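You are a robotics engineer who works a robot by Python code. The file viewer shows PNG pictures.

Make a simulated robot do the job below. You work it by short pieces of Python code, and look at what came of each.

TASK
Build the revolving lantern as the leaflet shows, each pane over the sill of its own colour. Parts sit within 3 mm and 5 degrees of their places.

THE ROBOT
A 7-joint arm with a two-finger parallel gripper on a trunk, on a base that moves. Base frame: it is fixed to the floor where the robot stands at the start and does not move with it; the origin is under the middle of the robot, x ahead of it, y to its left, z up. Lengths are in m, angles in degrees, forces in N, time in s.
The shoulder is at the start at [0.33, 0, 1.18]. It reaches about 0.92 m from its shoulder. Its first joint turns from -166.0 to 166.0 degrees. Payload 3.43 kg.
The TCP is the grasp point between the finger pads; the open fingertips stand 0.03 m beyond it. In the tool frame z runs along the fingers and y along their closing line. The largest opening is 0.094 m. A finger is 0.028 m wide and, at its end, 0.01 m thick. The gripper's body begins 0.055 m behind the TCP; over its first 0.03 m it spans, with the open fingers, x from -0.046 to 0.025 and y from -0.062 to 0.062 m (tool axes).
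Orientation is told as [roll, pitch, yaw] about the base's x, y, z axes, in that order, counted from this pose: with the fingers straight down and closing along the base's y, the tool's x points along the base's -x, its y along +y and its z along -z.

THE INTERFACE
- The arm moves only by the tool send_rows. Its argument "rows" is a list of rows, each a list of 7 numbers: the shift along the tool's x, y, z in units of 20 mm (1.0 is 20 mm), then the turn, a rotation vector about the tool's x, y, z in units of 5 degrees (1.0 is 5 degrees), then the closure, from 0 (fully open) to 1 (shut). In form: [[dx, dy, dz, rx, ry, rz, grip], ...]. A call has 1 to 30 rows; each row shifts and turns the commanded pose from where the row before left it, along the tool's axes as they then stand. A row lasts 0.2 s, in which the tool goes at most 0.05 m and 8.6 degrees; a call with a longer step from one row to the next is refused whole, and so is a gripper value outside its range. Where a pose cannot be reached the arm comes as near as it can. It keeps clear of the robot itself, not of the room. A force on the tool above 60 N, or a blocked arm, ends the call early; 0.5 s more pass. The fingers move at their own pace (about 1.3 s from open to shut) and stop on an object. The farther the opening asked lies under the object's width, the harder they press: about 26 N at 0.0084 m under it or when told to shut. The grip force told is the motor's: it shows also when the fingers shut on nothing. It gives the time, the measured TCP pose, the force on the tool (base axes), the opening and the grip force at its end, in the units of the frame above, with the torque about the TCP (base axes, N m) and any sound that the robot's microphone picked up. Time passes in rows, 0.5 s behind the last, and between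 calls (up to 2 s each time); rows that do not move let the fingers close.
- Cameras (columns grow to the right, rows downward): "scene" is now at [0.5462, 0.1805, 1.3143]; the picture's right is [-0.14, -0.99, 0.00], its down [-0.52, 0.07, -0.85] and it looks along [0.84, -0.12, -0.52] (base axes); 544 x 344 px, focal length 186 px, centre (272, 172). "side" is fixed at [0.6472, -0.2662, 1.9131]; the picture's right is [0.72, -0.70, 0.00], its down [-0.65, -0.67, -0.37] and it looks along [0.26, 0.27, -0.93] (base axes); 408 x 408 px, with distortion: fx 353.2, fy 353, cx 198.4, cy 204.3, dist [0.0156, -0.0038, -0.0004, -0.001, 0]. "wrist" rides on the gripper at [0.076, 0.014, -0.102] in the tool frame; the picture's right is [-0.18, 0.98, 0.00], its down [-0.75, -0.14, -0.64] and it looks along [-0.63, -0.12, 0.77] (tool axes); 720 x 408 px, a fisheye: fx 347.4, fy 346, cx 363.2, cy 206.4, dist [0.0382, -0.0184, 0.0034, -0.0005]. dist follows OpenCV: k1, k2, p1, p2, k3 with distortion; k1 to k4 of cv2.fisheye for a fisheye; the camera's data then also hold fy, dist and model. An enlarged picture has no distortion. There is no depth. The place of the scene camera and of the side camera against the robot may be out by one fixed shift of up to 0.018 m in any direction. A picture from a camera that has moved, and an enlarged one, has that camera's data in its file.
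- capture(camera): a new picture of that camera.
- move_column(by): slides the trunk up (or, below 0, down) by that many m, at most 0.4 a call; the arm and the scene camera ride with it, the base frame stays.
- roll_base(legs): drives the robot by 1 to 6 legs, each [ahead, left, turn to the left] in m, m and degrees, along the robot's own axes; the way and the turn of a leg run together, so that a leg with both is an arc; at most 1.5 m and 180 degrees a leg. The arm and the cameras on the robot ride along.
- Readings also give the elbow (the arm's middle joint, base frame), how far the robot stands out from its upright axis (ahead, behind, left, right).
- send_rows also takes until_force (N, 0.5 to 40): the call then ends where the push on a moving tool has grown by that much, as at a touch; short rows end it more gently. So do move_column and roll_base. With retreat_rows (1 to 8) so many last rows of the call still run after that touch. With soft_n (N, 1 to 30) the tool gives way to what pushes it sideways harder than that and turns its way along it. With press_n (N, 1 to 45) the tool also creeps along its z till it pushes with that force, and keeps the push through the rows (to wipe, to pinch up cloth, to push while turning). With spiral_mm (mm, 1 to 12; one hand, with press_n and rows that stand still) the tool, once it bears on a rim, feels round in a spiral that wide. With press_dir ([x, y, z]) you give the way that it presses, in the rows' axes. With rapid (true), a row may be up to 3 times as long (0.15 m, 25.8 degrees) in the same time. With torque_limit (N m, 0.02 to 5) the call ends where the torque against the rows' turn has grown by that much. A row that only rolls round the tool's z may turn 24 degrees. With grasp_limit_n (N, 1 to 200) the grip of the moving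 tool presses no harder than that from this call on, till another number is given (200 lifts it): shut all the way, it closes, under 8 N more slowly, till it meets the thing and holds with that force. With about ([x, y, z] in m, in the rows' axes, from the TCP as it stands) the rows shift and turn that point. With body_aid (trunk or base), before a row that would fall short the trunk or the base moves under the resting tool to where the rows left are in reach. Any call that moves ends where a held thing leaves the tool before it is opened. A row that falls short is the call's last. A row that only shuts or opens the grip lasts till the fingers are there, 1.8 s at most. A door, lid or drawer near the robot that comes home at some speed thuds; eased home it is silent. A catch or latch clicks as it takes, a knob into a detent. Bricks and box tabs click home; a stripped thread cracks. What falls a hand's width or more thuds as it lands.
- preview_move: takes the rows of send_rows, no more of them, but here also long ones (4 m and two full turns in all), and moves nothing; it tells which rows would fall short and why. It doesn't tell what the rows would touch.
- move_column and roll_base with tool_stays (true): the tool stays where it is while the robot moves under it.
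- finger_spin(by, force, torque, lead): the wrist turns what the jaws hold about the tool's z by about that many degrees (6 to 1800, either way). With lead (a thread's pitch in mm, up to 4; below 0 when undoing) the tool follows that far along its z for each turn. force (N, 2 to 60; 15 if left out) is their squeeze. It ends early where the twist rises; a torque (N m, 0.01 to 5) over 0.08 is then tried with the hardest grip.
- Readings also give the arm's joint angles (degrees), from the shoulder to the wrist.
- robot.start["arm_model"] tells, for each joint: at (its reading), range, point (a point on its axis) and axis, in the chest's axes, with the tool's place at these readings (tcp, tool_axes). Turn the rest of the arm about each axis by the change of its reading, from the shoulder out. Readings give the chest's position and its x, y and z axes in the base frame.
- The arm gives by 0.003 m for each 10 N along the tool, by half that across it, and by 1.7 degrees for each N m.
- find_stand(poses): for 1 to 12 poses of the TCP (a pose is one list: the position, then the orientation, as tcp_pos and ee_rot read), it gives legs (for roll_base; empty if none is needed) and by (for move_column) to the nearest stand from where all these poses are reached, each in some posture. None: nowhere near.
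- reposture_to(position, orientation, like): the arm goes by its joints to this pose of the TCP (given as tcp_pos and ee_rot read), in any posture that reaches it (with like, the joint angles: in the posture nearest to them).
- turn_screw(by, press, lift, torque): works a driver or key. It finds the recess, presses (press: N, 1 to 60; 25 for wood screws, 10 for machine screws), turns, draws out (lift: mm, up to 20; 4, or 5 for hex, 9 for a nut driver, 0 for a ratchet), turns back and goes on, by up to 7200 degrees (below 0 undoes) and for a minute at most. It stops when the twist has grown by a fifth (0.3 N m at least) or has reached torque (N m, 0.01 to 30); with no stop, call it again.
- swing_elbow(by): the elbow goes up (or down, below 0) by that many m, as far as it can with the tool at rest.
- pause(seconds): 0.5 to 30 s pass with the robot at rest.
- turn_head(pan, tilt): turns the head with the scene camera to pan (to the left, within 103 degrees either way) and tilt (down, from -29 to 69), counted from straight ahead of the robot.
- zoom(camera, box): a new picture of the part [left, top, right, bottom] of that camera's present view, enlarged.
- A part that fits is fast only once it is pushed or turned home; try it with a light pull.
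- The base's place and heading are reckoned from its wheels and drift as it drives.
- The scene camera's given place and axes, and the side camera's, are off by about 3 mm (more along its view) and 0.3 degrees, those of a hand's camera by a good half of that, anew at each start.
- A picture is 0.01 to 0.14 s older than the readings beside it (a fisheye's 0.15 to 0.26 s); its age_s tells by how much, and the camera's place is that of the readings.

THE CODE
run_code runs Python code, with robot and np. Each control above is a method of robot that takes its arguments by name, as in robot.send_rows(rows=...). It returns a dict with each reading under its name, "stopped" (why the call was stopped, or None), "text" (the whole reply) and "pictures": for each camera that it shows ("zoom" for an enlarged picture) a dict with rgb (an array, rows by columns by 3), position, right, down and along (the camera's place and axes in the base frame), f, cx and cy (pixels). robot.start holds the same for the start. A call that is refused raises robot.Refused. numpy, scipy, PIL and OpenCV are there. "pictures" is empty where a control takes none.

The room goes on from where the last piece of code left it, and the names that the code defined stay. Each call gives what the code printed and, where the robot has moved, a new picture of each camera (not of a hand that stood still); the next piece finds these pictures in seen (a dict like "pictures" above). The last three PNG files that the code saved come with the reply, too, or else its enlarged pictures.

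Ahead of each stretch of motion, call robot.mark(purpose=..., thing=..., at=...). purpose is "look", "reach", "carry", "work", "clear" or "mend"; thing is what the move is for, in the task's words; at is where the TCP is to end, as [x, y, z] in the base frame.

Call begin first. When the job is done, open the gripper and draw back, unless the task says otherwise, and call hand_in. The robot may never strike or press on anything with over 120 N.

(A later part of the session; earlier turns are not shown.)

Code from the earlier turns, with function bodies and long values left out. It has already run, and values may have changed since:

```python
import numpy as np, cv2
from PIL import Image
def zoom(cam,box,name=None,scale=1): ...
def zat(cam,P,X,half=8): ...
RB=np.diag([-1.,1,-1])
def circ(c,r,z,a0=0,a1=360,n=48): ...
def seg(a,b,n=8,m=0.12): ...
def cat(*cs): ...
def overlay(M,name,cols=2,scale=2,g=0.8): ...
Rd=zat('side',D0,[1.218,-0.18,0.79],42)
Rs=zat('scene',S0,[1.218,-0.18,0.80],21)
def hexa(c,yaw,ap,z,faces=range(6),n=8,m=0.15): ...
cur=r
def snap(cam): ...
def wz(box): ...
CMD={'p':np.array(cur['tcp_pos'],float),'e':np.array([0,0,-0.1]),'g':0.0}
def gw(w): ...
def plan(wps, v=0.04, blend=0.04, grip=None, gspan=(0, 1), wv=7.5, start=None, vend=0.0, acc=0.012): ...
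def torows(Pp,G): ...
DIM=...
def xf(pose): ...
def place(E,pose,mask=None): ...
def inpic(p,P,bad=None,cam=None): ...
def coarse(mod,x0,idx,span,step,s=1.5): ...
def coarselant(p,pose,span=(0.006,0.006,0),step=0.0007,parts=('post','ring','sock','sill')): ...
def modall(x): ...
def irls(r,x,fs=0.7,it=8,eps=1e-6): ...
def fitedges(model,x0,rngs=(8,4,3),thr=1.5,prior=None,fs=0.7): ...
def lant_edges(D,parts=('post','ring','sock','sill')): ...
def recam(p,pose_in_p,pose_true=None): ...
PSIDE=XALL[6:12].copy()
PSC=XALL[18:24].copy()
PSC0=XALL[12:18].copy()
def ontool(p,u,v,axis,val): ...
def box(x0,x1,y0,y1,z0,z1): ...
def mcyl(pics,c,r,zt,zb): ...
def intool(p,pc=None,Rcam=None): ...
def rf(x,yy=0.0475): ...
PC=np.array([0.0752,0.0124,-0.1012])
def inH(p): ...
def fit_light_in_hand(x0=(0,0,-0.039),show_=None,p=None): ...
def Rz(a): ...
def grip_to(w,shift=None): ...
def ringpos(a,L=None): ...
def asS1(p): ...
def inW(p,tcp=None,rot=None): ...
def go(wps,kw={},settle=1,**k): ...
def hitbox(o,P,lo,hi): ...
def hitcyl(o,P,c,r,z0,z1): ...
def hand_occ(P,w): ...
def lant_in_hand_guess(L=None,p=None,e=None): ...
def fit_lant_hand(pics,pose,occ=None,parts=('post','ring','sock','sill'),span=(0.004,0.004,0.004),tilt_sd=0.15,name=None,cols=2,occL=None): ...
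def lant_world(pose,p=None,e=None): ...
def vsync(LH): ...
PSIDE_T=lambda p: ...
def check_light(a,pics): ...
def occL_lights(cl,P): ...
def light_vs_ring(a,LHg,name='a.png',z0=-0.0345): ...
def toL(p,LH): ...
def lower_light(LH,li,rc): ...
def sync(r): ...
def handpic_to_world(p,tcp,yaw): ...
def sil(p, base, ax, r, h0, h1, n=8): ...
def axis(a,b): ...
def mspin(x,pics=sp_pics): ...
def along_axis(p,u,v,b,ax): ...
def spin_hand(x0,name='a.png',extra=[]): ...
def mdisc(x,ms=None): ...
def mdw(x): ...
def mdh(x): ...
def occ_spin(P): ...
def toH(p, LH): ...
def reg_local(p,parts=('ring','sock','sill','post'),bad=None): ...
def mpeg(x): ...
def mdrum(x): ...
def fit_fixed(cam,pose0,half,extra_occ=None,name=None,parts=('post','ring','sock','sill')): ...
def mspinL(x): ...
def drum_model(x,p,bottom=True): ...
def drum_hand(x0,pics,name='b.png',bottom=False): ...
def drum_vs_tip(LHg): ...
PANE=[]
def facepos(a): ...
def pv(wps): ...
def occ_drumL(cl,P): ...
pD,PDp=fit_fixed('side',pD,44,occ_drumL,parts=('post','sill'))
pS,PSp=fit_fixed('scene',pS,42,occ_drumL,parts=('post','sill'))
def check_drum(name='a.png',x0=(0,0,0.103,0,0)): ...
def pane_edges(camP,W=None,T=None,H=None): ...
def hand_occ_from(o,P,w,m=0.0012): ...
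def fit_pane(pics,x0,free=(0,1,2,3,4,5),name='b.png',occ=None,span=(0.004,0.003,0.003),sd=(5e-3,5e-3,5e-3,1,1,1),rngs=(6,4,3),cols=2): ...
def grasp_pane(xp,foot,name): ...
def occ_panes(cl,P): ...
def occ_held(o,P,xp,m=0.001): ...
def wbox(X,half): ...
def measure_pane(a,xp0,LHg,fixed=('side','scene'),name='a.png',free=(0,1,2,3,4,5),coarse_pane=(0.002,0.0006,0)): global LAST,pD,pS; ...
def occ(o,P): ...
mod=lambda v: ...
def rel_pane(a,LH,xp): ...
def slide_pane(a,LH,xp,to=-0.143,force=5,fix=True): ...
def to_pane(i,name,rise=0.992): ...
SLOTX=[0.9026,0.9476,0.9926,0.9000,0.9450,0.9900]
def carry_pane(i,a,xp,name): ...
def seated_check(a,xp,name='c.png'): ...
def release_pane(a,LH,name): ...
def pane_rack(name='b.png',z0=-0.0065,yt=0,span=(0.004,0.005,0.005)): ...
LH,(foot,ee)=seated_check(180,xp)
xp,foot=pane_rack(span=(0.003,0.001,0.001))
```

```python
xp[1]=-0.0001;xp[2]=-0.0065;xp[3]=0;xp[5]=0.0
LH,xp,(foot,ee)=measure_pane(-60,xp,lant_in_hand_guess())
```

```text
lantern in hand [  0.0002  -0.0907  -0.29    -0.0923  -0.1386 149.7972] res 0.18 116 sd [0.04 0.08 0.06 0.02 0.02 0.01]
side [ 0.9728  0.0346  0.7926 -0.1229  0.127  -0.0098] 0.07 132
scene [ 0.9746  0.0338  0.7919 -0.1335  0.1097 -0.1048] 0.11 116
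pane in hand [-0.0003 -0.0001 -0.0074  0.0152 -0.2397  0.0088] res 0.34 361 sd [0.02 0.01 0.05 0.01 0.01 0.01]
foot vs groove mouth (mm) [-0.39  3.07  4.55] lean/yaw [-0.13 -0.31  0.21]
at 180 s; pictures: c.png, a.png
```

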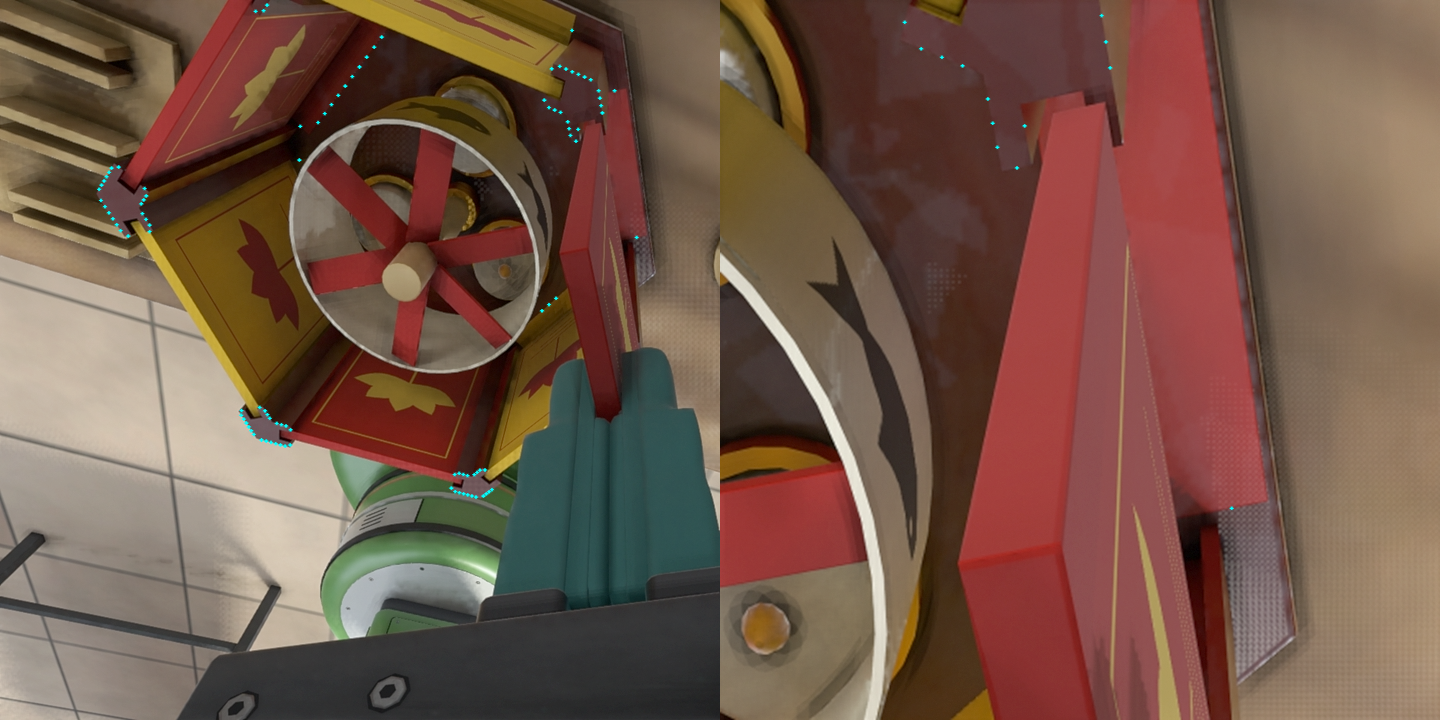

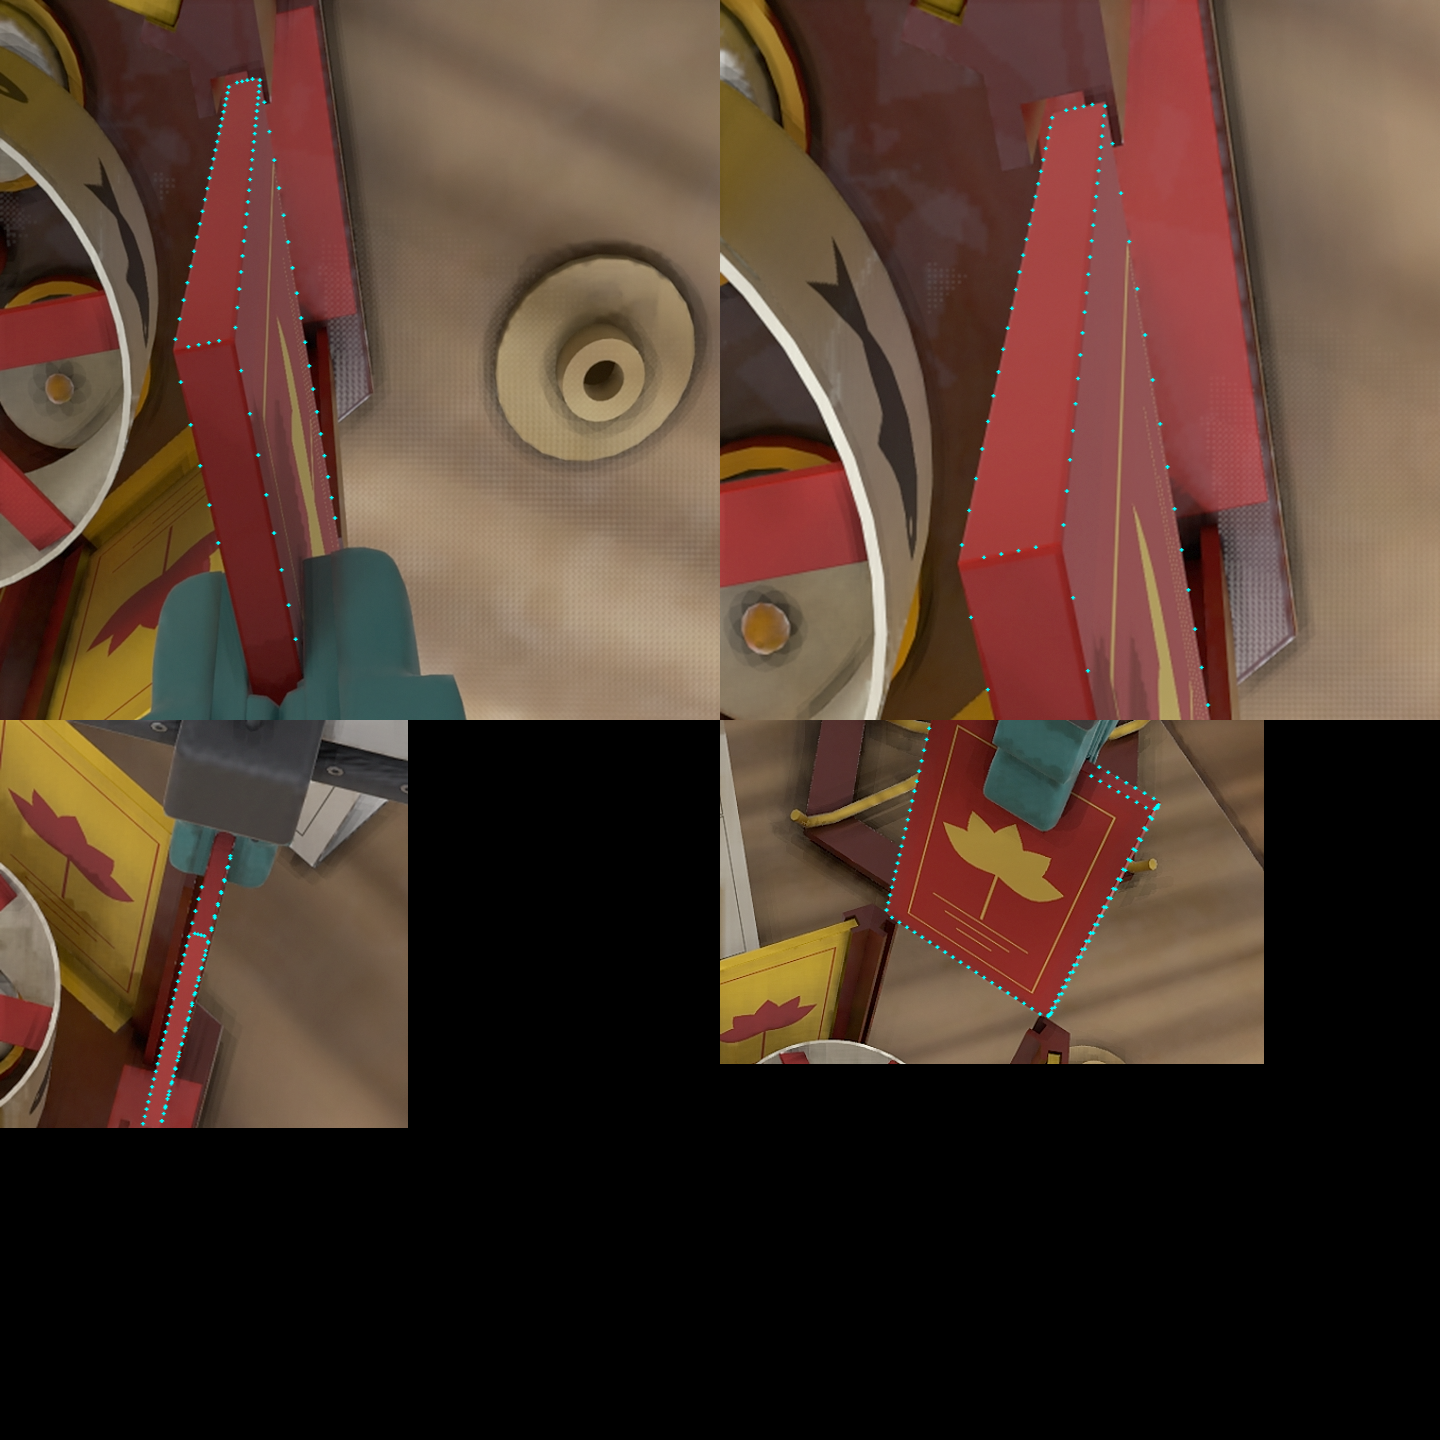

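```python
LW=np.array([0.9850,0.0433,0.7963,0,0,-0.19])
r=slide_pane(-60,LH,xp)
LH,(foot,ee)=seated_check(-60,xp)
```

```text
foot vs groove mouth (mm) [-0.39  3.07  4.55] lean/yaw [-0.13 -0.31  0.21]
hand by vision [ 1.0305 -0.0352  1.0863] [  -0.1495   -0.0733 -149.987 ]
shift mm [ 1.17 -3.41 -0.01] rows 26
stop: stopped in row 25: the force on the tool changed by as much as was asked; the commanded pose now lies on the row's line, as far along as the tool got | t 187.4 tcp [1.0266, -0.0324, 0.9427] [-0.1, 0.2, -149.9] F [-1.3, -0.4, 1.3] M [0.01, -0.01, 0.0] w 0.0038 gf 26.2
   q [-51.4, 71.0, 98.8, 103.2, -69.3, -86.2, 95.8] elbow [0.8576, 0.249, 1.1843] chest [0.6108, -0.0007, 1.31] base [0.2822, -0.002, 0.1]
   > joints allow a turn about the tool's z of: [80.0, -280.0]
   > stopped in row 25: the force on the tool changed by as much as was asked; the commanded pose now lies on the row's line, as far along as the tool got
   rows 26 err mm [-1.5  0.6  4. ]
lantern in hand [  0.0002  -0.0881  -0.1453  -0.1813  -0.0288 149.7792] res 0.13 134 sd [0.04 0.05 0.03 0.02 0.02 0.01]
foot vs groove mouth (mm) [  -0.26    0.08 -140.13] lean/yaw [-0.16 -0.17  0.23]
at 187 s; pictures: scene, wrist, side, c.png
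```

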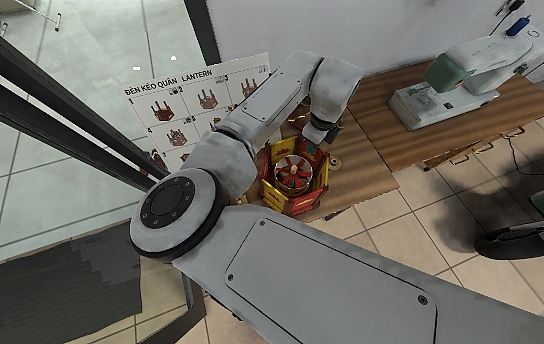

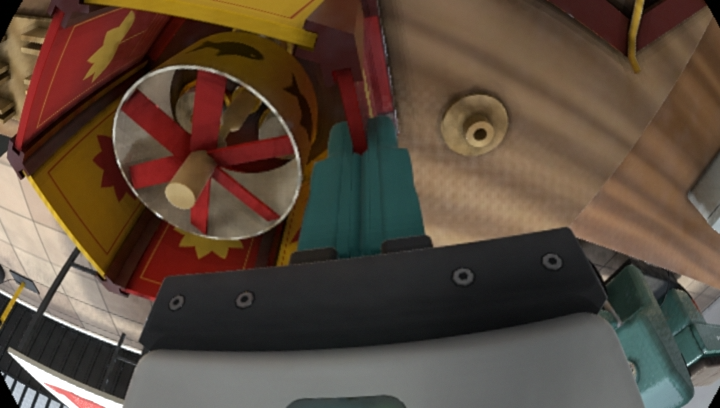

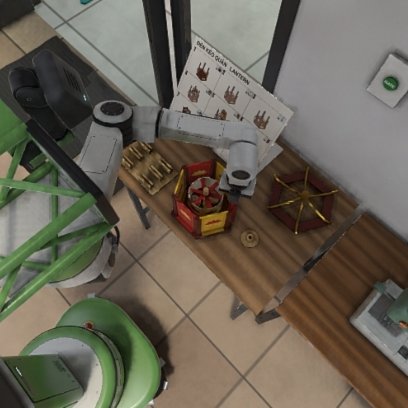

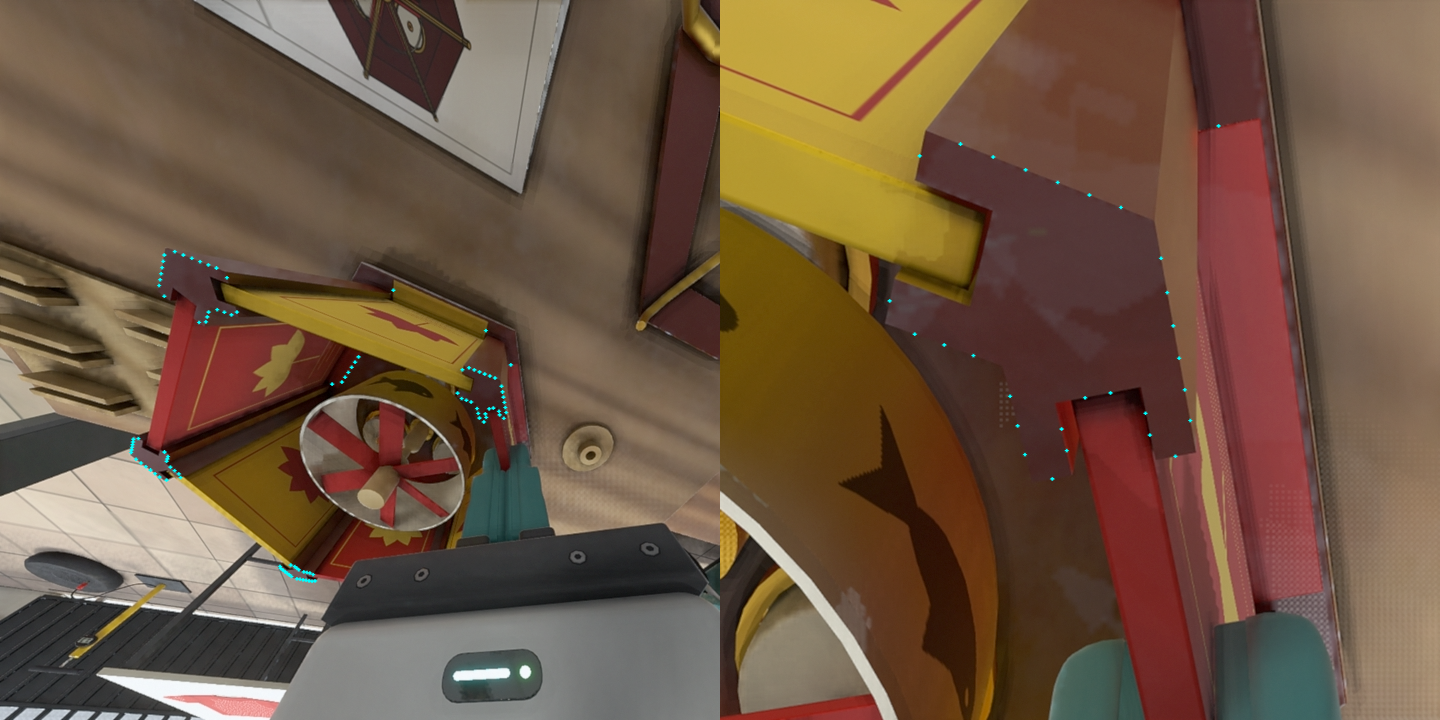

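```python
print(DIM)
sd=snap('side');sc=snap('scene')
Image.fromarray(sd['rgb']).resize((816,816),Image.LANCZOS).save('a.png')
Image.fromarray(sc['rgb']).resize((1088,688),Image.LANCZOS).save('b.png')
print(cur['text'])
```

```text
{'a': 0.0879741251077706, 'w': 0.006121062053156783, 'W': 0.01220342100492445, 'L1': 0.038988405687512794, 'L2': 0.04415636761720158, 'H': 0.13978439647157212, 'rc': 0.04, 'ri': 0.019599872372696066, 'ro': 0.02297422428103226, 'hr': 0.006744069348067078, 'rs': 0.011023500273615603, 'rh': 0.005144006850707721, 'hs': 0.015769729659949137, 's0': 0.07596339032362694, 's1': 0.102, 'sl': 0.037042224046671894}
clock: 187.4
tcp_pos: [1.0266, -0.0324, 0.9427]
ee_rot: [-0.1, 0.2, -149.9]
contact_force: [-1.3, -0.4, 1.3]
moment: [0.01, -0.01, 0.0]
grip_width: 0.0038
grip_force: 26.2
joint angles: [-51.4, 71.0, 98.8, 103.2, -69.3, -86.2, 95.8]
elbow: [0.8576, 0.249, 1.1843]
joints allow a turn about the tool's z of: [80.0, -280.0]
trunk travel left (down, up): [-0.505, 0.105]
robot x, y, heading: [0.2822, -0.002, 0.1]
stands out: [0.846, 0.45, 0.326, 0.29]
chest position: [0.6108, -0.0007, 1.31]
chest axes: [[1.0, -0.0022, -0.0001], [0.0022, 1.0, -0.0001], [0.0001, 0.0001, 1.0]]
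head pan, tilt: [-20.0, 65.9]
stopped in row 25: the force on the tool changed by as much as was asked; the commanded pose now lies on the row's line, as far along as the tool got
at 187 s; pictures: a.png, b.png
```

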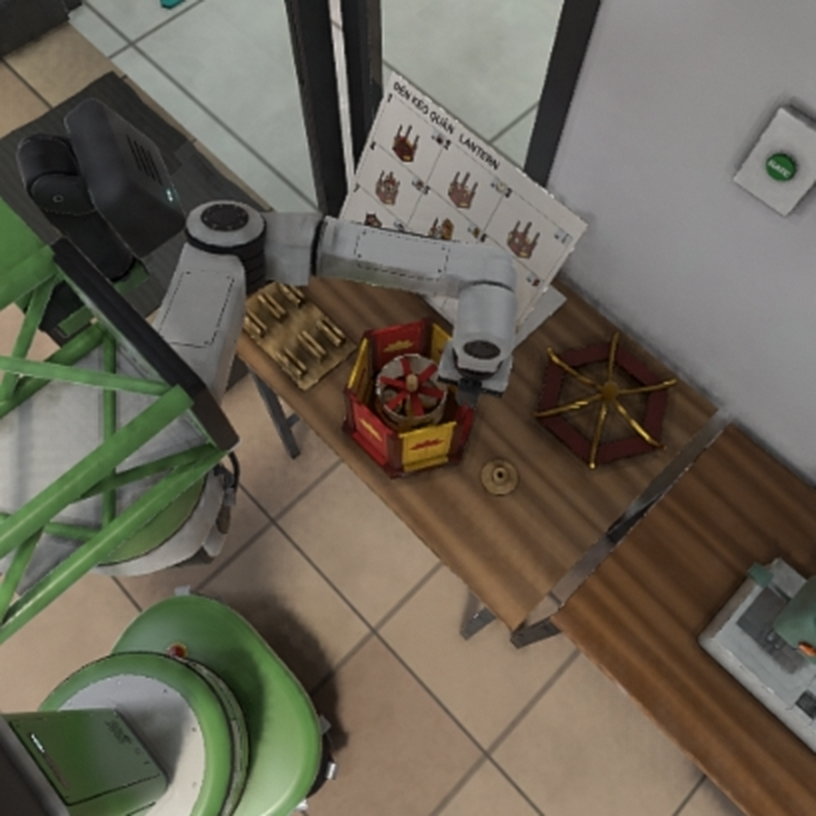

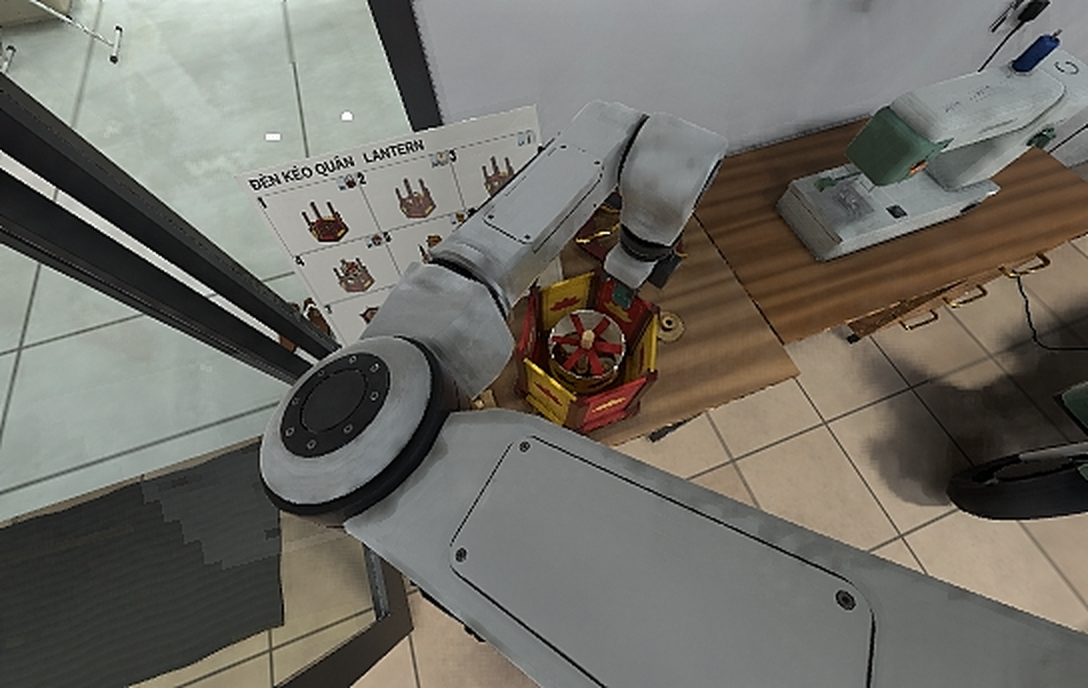

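```python
print(PSIDE,PSC,PSC0,pD,pS)
Rn=zat('side',sd,np.array([1.2256,-0.1807,0.80]),42)
Rn2=recam(Rn,PSIDE);Rs2=recam(Rs,PSC0);Rd2=recam(Rd,PSIDE)
def mroof2(x):
    c=x[:2];yaw,ao,ai,zt=x[2:6]
    return [(Rs2,*cat(hexa(c,yaw,ao,zt,[0,1,4,5]),hexa(c,yaw,ai,zt,[2,3,4]))),(Rn2,*cat(hexa(c,yaw,ao,zt),hexa(c,yaw,ai,zt)))]
x0=np.array([1.236,-0.174,0,0.1043,0.0756,0.789])
x=coarse(mroof2,x0,(0,1,5),(0.004,0.004,0.004),(0.001,0.001,0.001))
x,e,n=fitedges(mroof2,x,rngs=(4,3,2));print(x,e,n)
XR=x.copy()
overlay(mroof2(x),'a.png',scale=1.5)
Image.fromarray(Rn['rgb']).resize((1000,1000),Image.LANCZOS).save('b.png')
for yaw in (-150,-120,-90,-60,-30,0):
    Pp,G=plan([[1.028,-0.033,0.99,-150],[1.236,-0.174,0.99,yaw],[1.236,-0.174,0.86,yaw]],v=0.05)
    t=robot.preview_move(rows=torows(Pp[:30],G[:30]))['text'];print(yaw,len(Pp),t[:400])
```

```text
[ 0.9733  0.0342  0.7927 -0.0908  0.1173 -0.0192] [ 0.9751  0.0332  0.7915 -0.1367  0.0889 -0.1234] [ 0.9753  0.0349  0.7915 -0.1099  0.029  -0.0734] [ 0.9728  0.0346  0.7926 -0.1229  0.127  -0.0098] [ 0.9746  0.0338  0.7919 -0.1335  0.1097 -0.1048]
[ 1.2355 -0.1729 -0.262   0.1046  0.0754  0.7892] 0.29 152
-150 13 every row is in reach
-120 13 every row is in reach
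-90 16 every row is in reach
-60 20 every row is in reach
-30 24 every row is in reach
0 28 every row is in reach
at 187 s; pictures: scene, wrist, side, a.png, b.png
```

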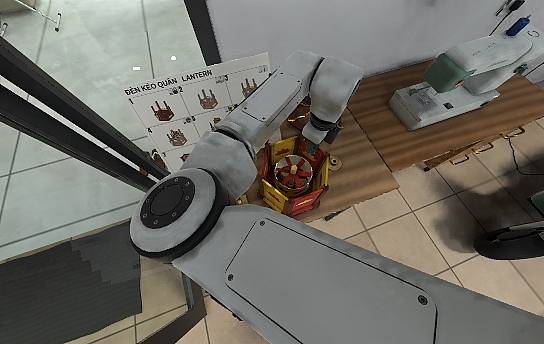

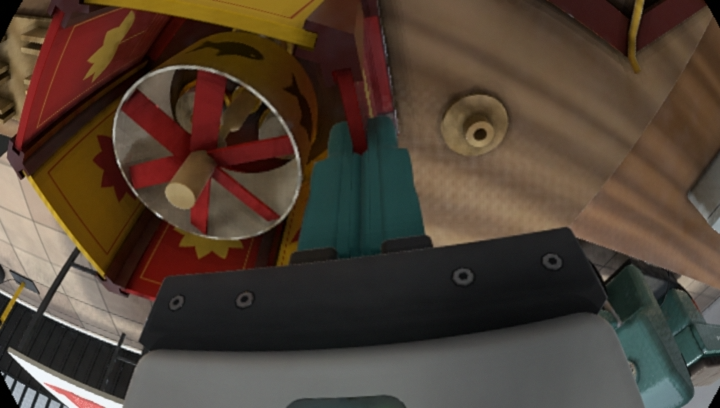

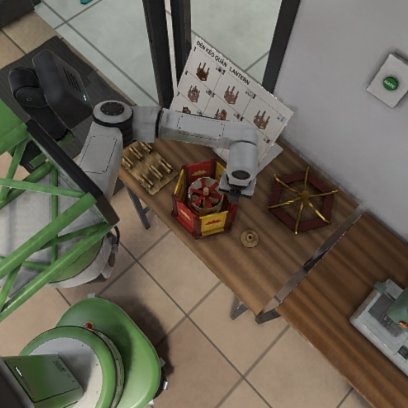

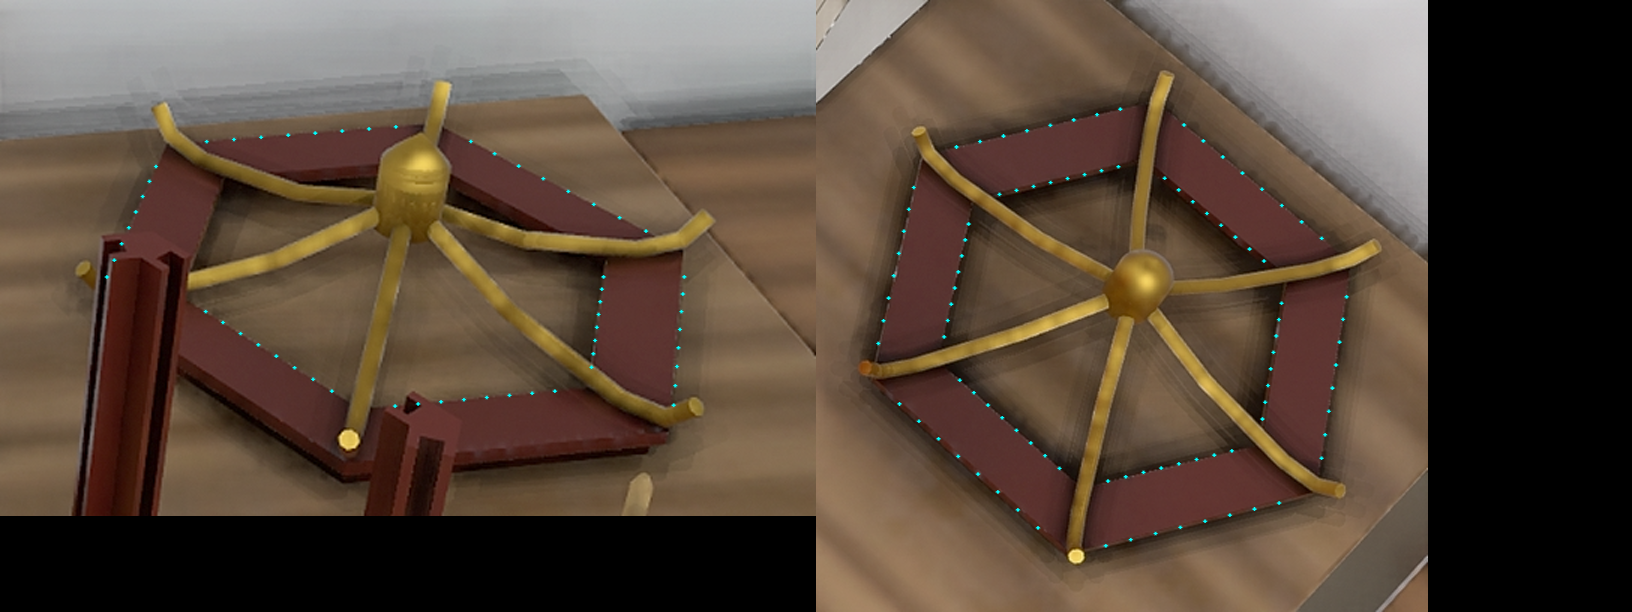

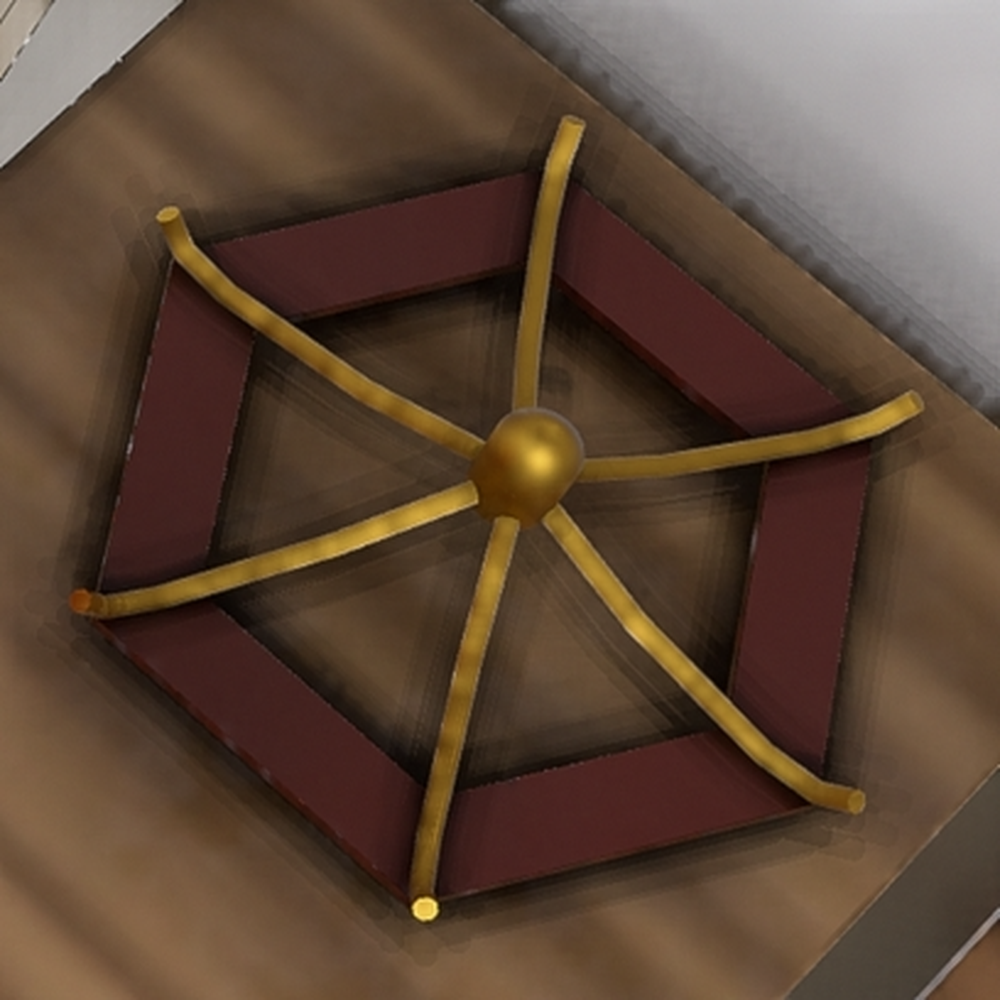

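```python
r=release_pane(-60,LH,'third red pane')
p0=CMD['p'].copy();e0=CMD['e'].copy()
tgt=[XR[0],XR[1],0.903]
robot.mark(purpose='reach',thing='roof',at=[float(XR[0]),float(XR[1]),0.86])
r=go([[p0[0],p0[1],1.003,*e0],[XR[0],XR[1],0.985,0,0,-90],[*tgt,0,0,-90]],blend=[0.03,0.06],v=0.04,grip=gw(0.05),gspan=(0.3,0.8),settle=2)
print(r['text'])
```

```text
hand by vision [ 1.0292 -0.0329  0.9416] [  -0.1712    0.0664 -149.9693]
stop: None | t 188.4 tcp [1.0282, -0.032, 0.9426] [-0.1, 0.2, -149.9] F [0.2, -1.3, -1.0] M [0.0, -0.02, 0.01] w 0.0236 gf 0.1
   q [-51.5, 71.0, 98.9, 103.3, -69.2, -86.2, 95.8] elbow [0.8576, 0.249, 1.1843] chest [0.6109, -0.0007, 1.31] base [0.2823, -0.002, 0.1]
   > mean force: [-0.04, -0.24, 0.71]
   > joints allow a turn about the tool's z of: [80.0, -280.0]
   rows 1 err mm [-1.   0.9  1. ]
stop: None | t 191.9 tcp [1.2335, -0.1724, 0.9049] [0.1, 0.3, -90.1] F [-0.1, 0.0, -0.2] M [-0.03, 0.01, 0.03] w 0.05 gf 0.1
   q [-6.8, 69.5, 79.7, 34.6, -69.5, -79.0, 62.0] elbow [0.9641, 0.002, 1.1885] chest [0.6115, -0.0006, 1.3107] base [0.2823, -0.0021, 0.1]
   > mean force: [0.06, -0.12, -0.06]
   > joints allow a turn about the tool's z of: [110.0, -230.0]
   rows 17 err mm [-2.   0.5  1.9]
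clock: 191.9
tcp_pos: [1.2335, -0.1724, 0.9049]
ee_rot: [0.1, 0.3, -90.1]
contact_force: [-0.1, 0.0, -0.2]
mean force: [0.06, -0.12, -0.06]
moment: [-0.03, 0.01, 0.03]
grip_width: 0.05
grip_force: 0.1
joint angles: [-6.8, 69.5, 79.7, 34.6, -69.5, -79.0, 62.0]
elbow: [0.9641, 0.002, 1.1885]
joints allow a turn about the tool's z of: [110.0, -230.0]
trunk travel left (down, up): [-0.505, 0.105]
robot x, y, heading: [0.2823, -0.0021, 0.1]
stands out: [1.029, 0.45, 0.29, 0.29]
chest position: [0.6115, -0.0006, 1.3107]
chest axes: [[1.0, -0.0022, -0.0003], [0.0022, 1.0, 0.0], [0.0003, 0.0, 1.0]]
head pan, tilt: [-20.0, 65.9]
at 192 s; pictures: scene, wrist, side
```

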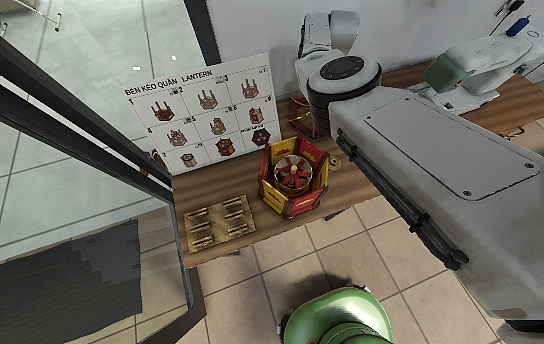

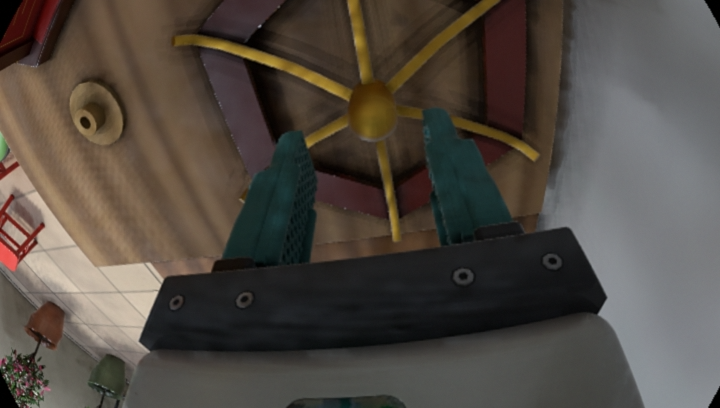

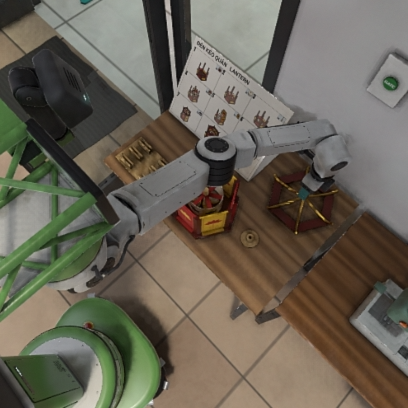

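```python
AO,AI=0.1045,0.0755
def roof_edges(n=10):
    return cat(hexa((0,0),0,AO,0,n=n,m=0.15),hexa((0,0),0,AI,0,n=n,m=0.15))
def roof_occ(cl,P):
    # knob, in the roof's frame
    return hitcyl(cl,P,(0,0),0.0145,0.024,0.069)
def fit_roof_hand(pics,pose,name=None,span=(0.004,0.004,0.004),tilt_sd=0.15,cols=2,zsd=None):
    E=roof_edges();w=cur['grip_width'];z0=pose[2]
    def masks(pose):
        R,t=xf(pose);P=place(E,pose)[0];cl=R.T@(RB@PC-t);v=~hand_occ(P,w)&~roof_occ(cl,E[0])
        return [v&inpic(p,P)&((P-p['position'])@p['along']>0.02) for p in pics]
    ms=masks(pose)
    mod=lambda x:[(p,*place(E,x,m)) for p,m in zip(pics,ms) if m.any()]
    if span is not None: pose=coarse(lambda x:mod(x)[:1],pose,(0,1,2),span,(0.0007,0.0007,0.001),2.0)
    t0=pose[3:5].copy()
    for rn in((4,3),(3,2)):
        ms=masks(pose);pose,e,n=fitedges(mod,pose,rngs=rn,prior=lambda x:np.r_[(x[3:5]-t0)/tilt_sd,0 if zsd is None else (x[2]-z0)/zsd])
    if name: overlay(mod(pose),name,cols=cols,scale=1)
    print('roof in hand',pose,'res',e,n,'sd',np.round(irls.sd*[1e3,1e3,1e3,1,1,1],2))
    return pose
RW=np.array([XR[0],XR[1],XR[5],0,0,XR[2]])
g=lant_in_hand_guess(RW,np.array(cur['tcp_pos']),np.array([0,0,-90.]));print(g)
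pics=[inH(wz([170,0,390,220])),inH(wz([340,0,560,220]))]
for p in pics:print(p['rgb'].shape)
RH=fit_roof_hand(pics,g,name='a.png')
sc=snap('scene')
z=zoom('scene',[190,90,290,175],'b.png',2)
z=zoom('scene',[235,125,355,225],'c.png',2)
```

```text
[ 0.0005  0.002  -0.1157  0.      0.     89.738 ]
(720, 720, 3)
(720, 720, 3)
roof in hand [ 0.0037  0.001  -0.1133  0.1823 -2.424  89.7952] res 0.43 78 sd [0.04 0.06 0.07 0.07 0.1  0.06]
at 192 s; pictures: a.png, b.png, c.png
```

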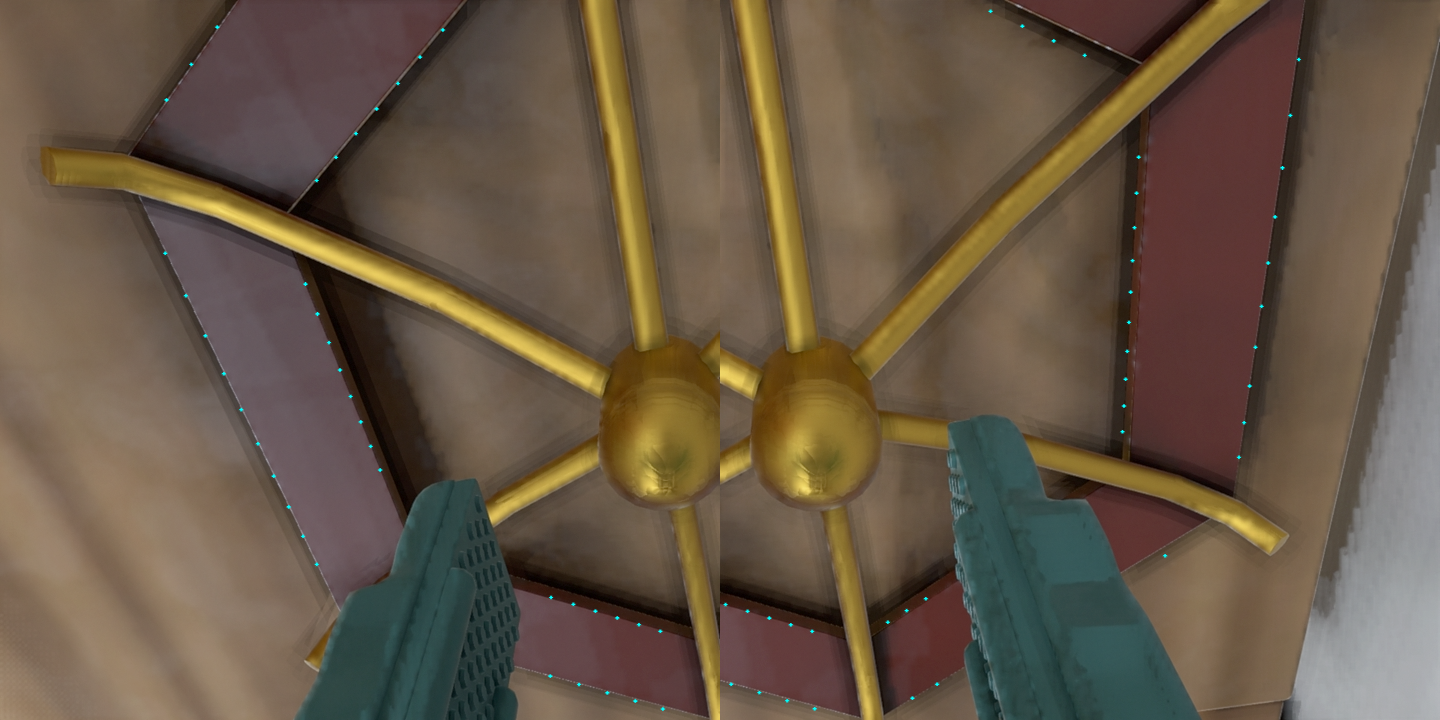

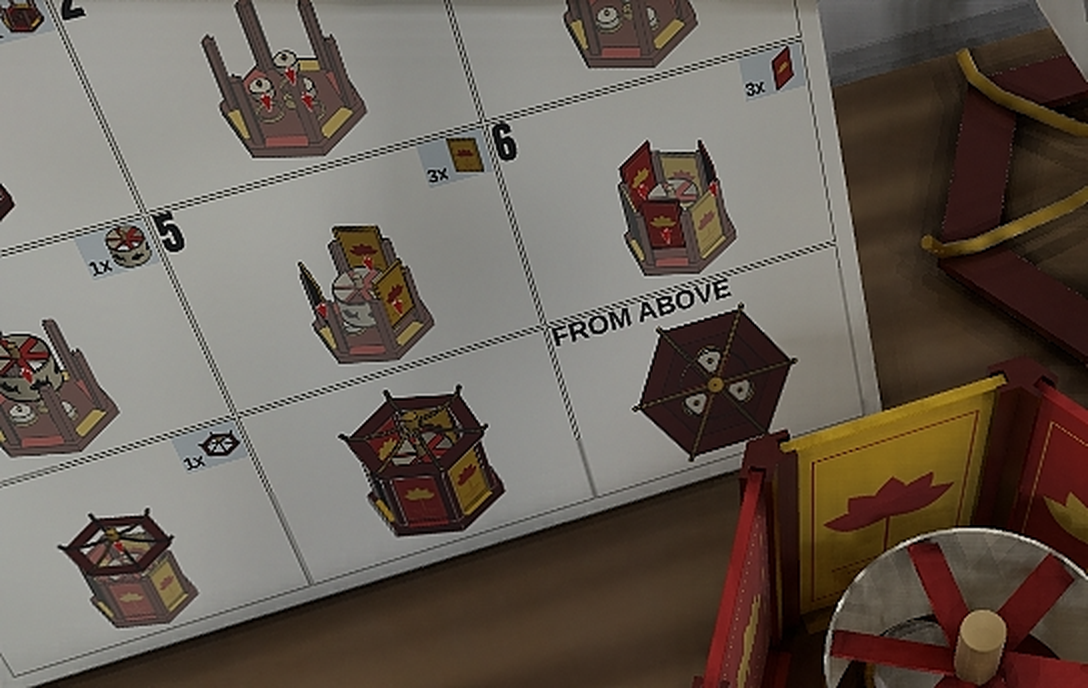

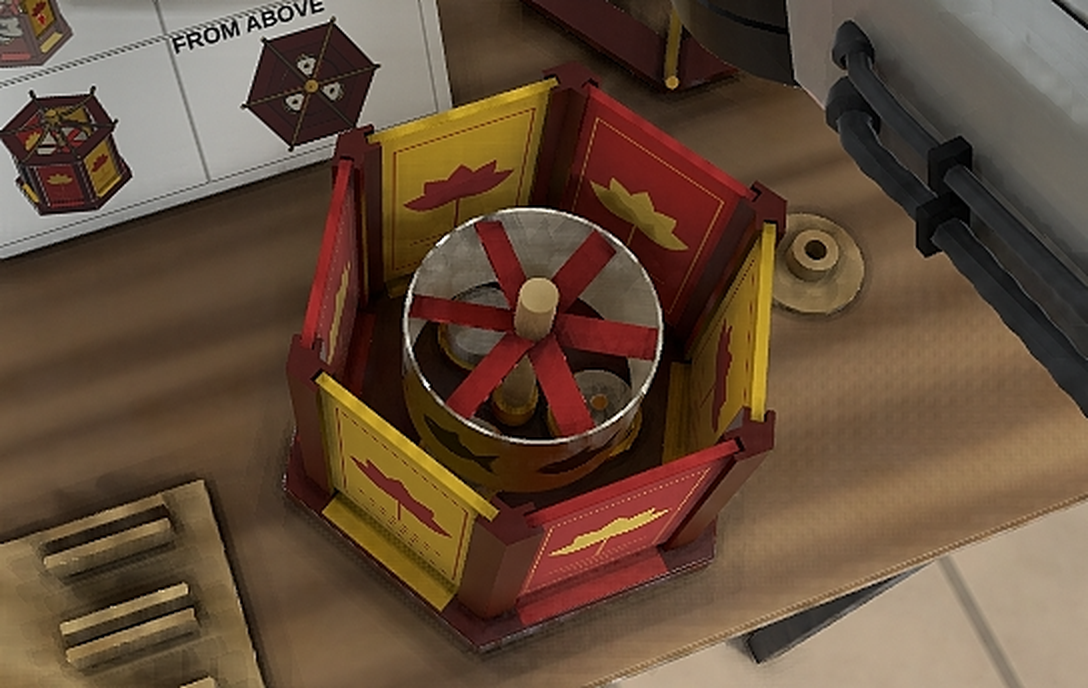

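```python
pk=inH(wz([340,75,410,145]))
w=cur['grip_width']
def roofmod(x,pics,masks=None,ret=False):
    pose=x[:6];ao,ai,th=x[6:9]
    E=cat(hexa((0,0),0,ao,0,n=10,m=0.15),hexa((0,0),0,ai,0,n=8,m=0.15),hexa((0,0),0,ai,-th,n=8,m=0.15))
    if ret:
        R,t=xf(pose);P=place(E,pose)[0];cl=R.T@(RB@PC-t);v=~hand_occ(P,cur['grip_width'])&~roof_occ(cl,E[0])
        # inner edges only where the inner face is seen broadly enough
        n=len(P);k=np.arange(n);face=np.where(k<60,k//10,((k-60)%48)//8);a=np.radians(60*face)
        d=ai-(cl[0]*np.cos(a)+cl[1]*np.sin(a));v&=(k<108)|(d>0.06);v&=~((k>=60)&(k<108)&(d<0.06)&(d>0.02))
        return [v&inpic(p,P) for p in pics]
    return [(p,*place(E,pose,m)) for p,m in zip(pics,masks) if m.any()]
x=np.r_[0.001,0.001,-0.1135,0,0,89.8,0.1045,0.0755,0.005]
ms=roofmod(x,pics,ret=True);mod=lambda x:roofmod(x,pics,ms)
x=coarse(mod,x,(0,1,2),(0.004,0.002,0.004),(0.0005,0.0005,0.0007),1.5);print(x)
x,e,n=fitedges(mod,x,rngs=(3,2,2),prior=lambda x:np.r_[x[3:5]/0.1,(x[6]-0.1045)/0.0001,(x[7]-0.0755)/0.0005,(x[8]-0.005)/0.0003]);print(x,e,n,irls.sd)
overlay(mod(x),'a.png',scale=1.3)
RH=x[:6].copy()
R,t=xf(RH)
K=cat(circ((0,0),0.0127,0.026,n=24),circ((0,0),0.0127,0.054,n=24),seg(np.array([0,0,0.067]),np.array([0,0,0.068]),2,0))
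overlay([(pk,*place(K,RH))],'b.png',scale=1.3)
```

```text
[ 0.003   0.003  -0.1133  0.      0.     89.8     0.1045  0.0755  0.005 ]
[ 0.0036  0.0032 -0.1141  0.1942  0.0975 90.0875  0.1045  0.0766  0.0061] 0.23 94 [0.     0.     0.0001 0.0331 0.0417 0.0278 0.     0.     0.0001]
at 192 s; pictures: a.png, b.png
```

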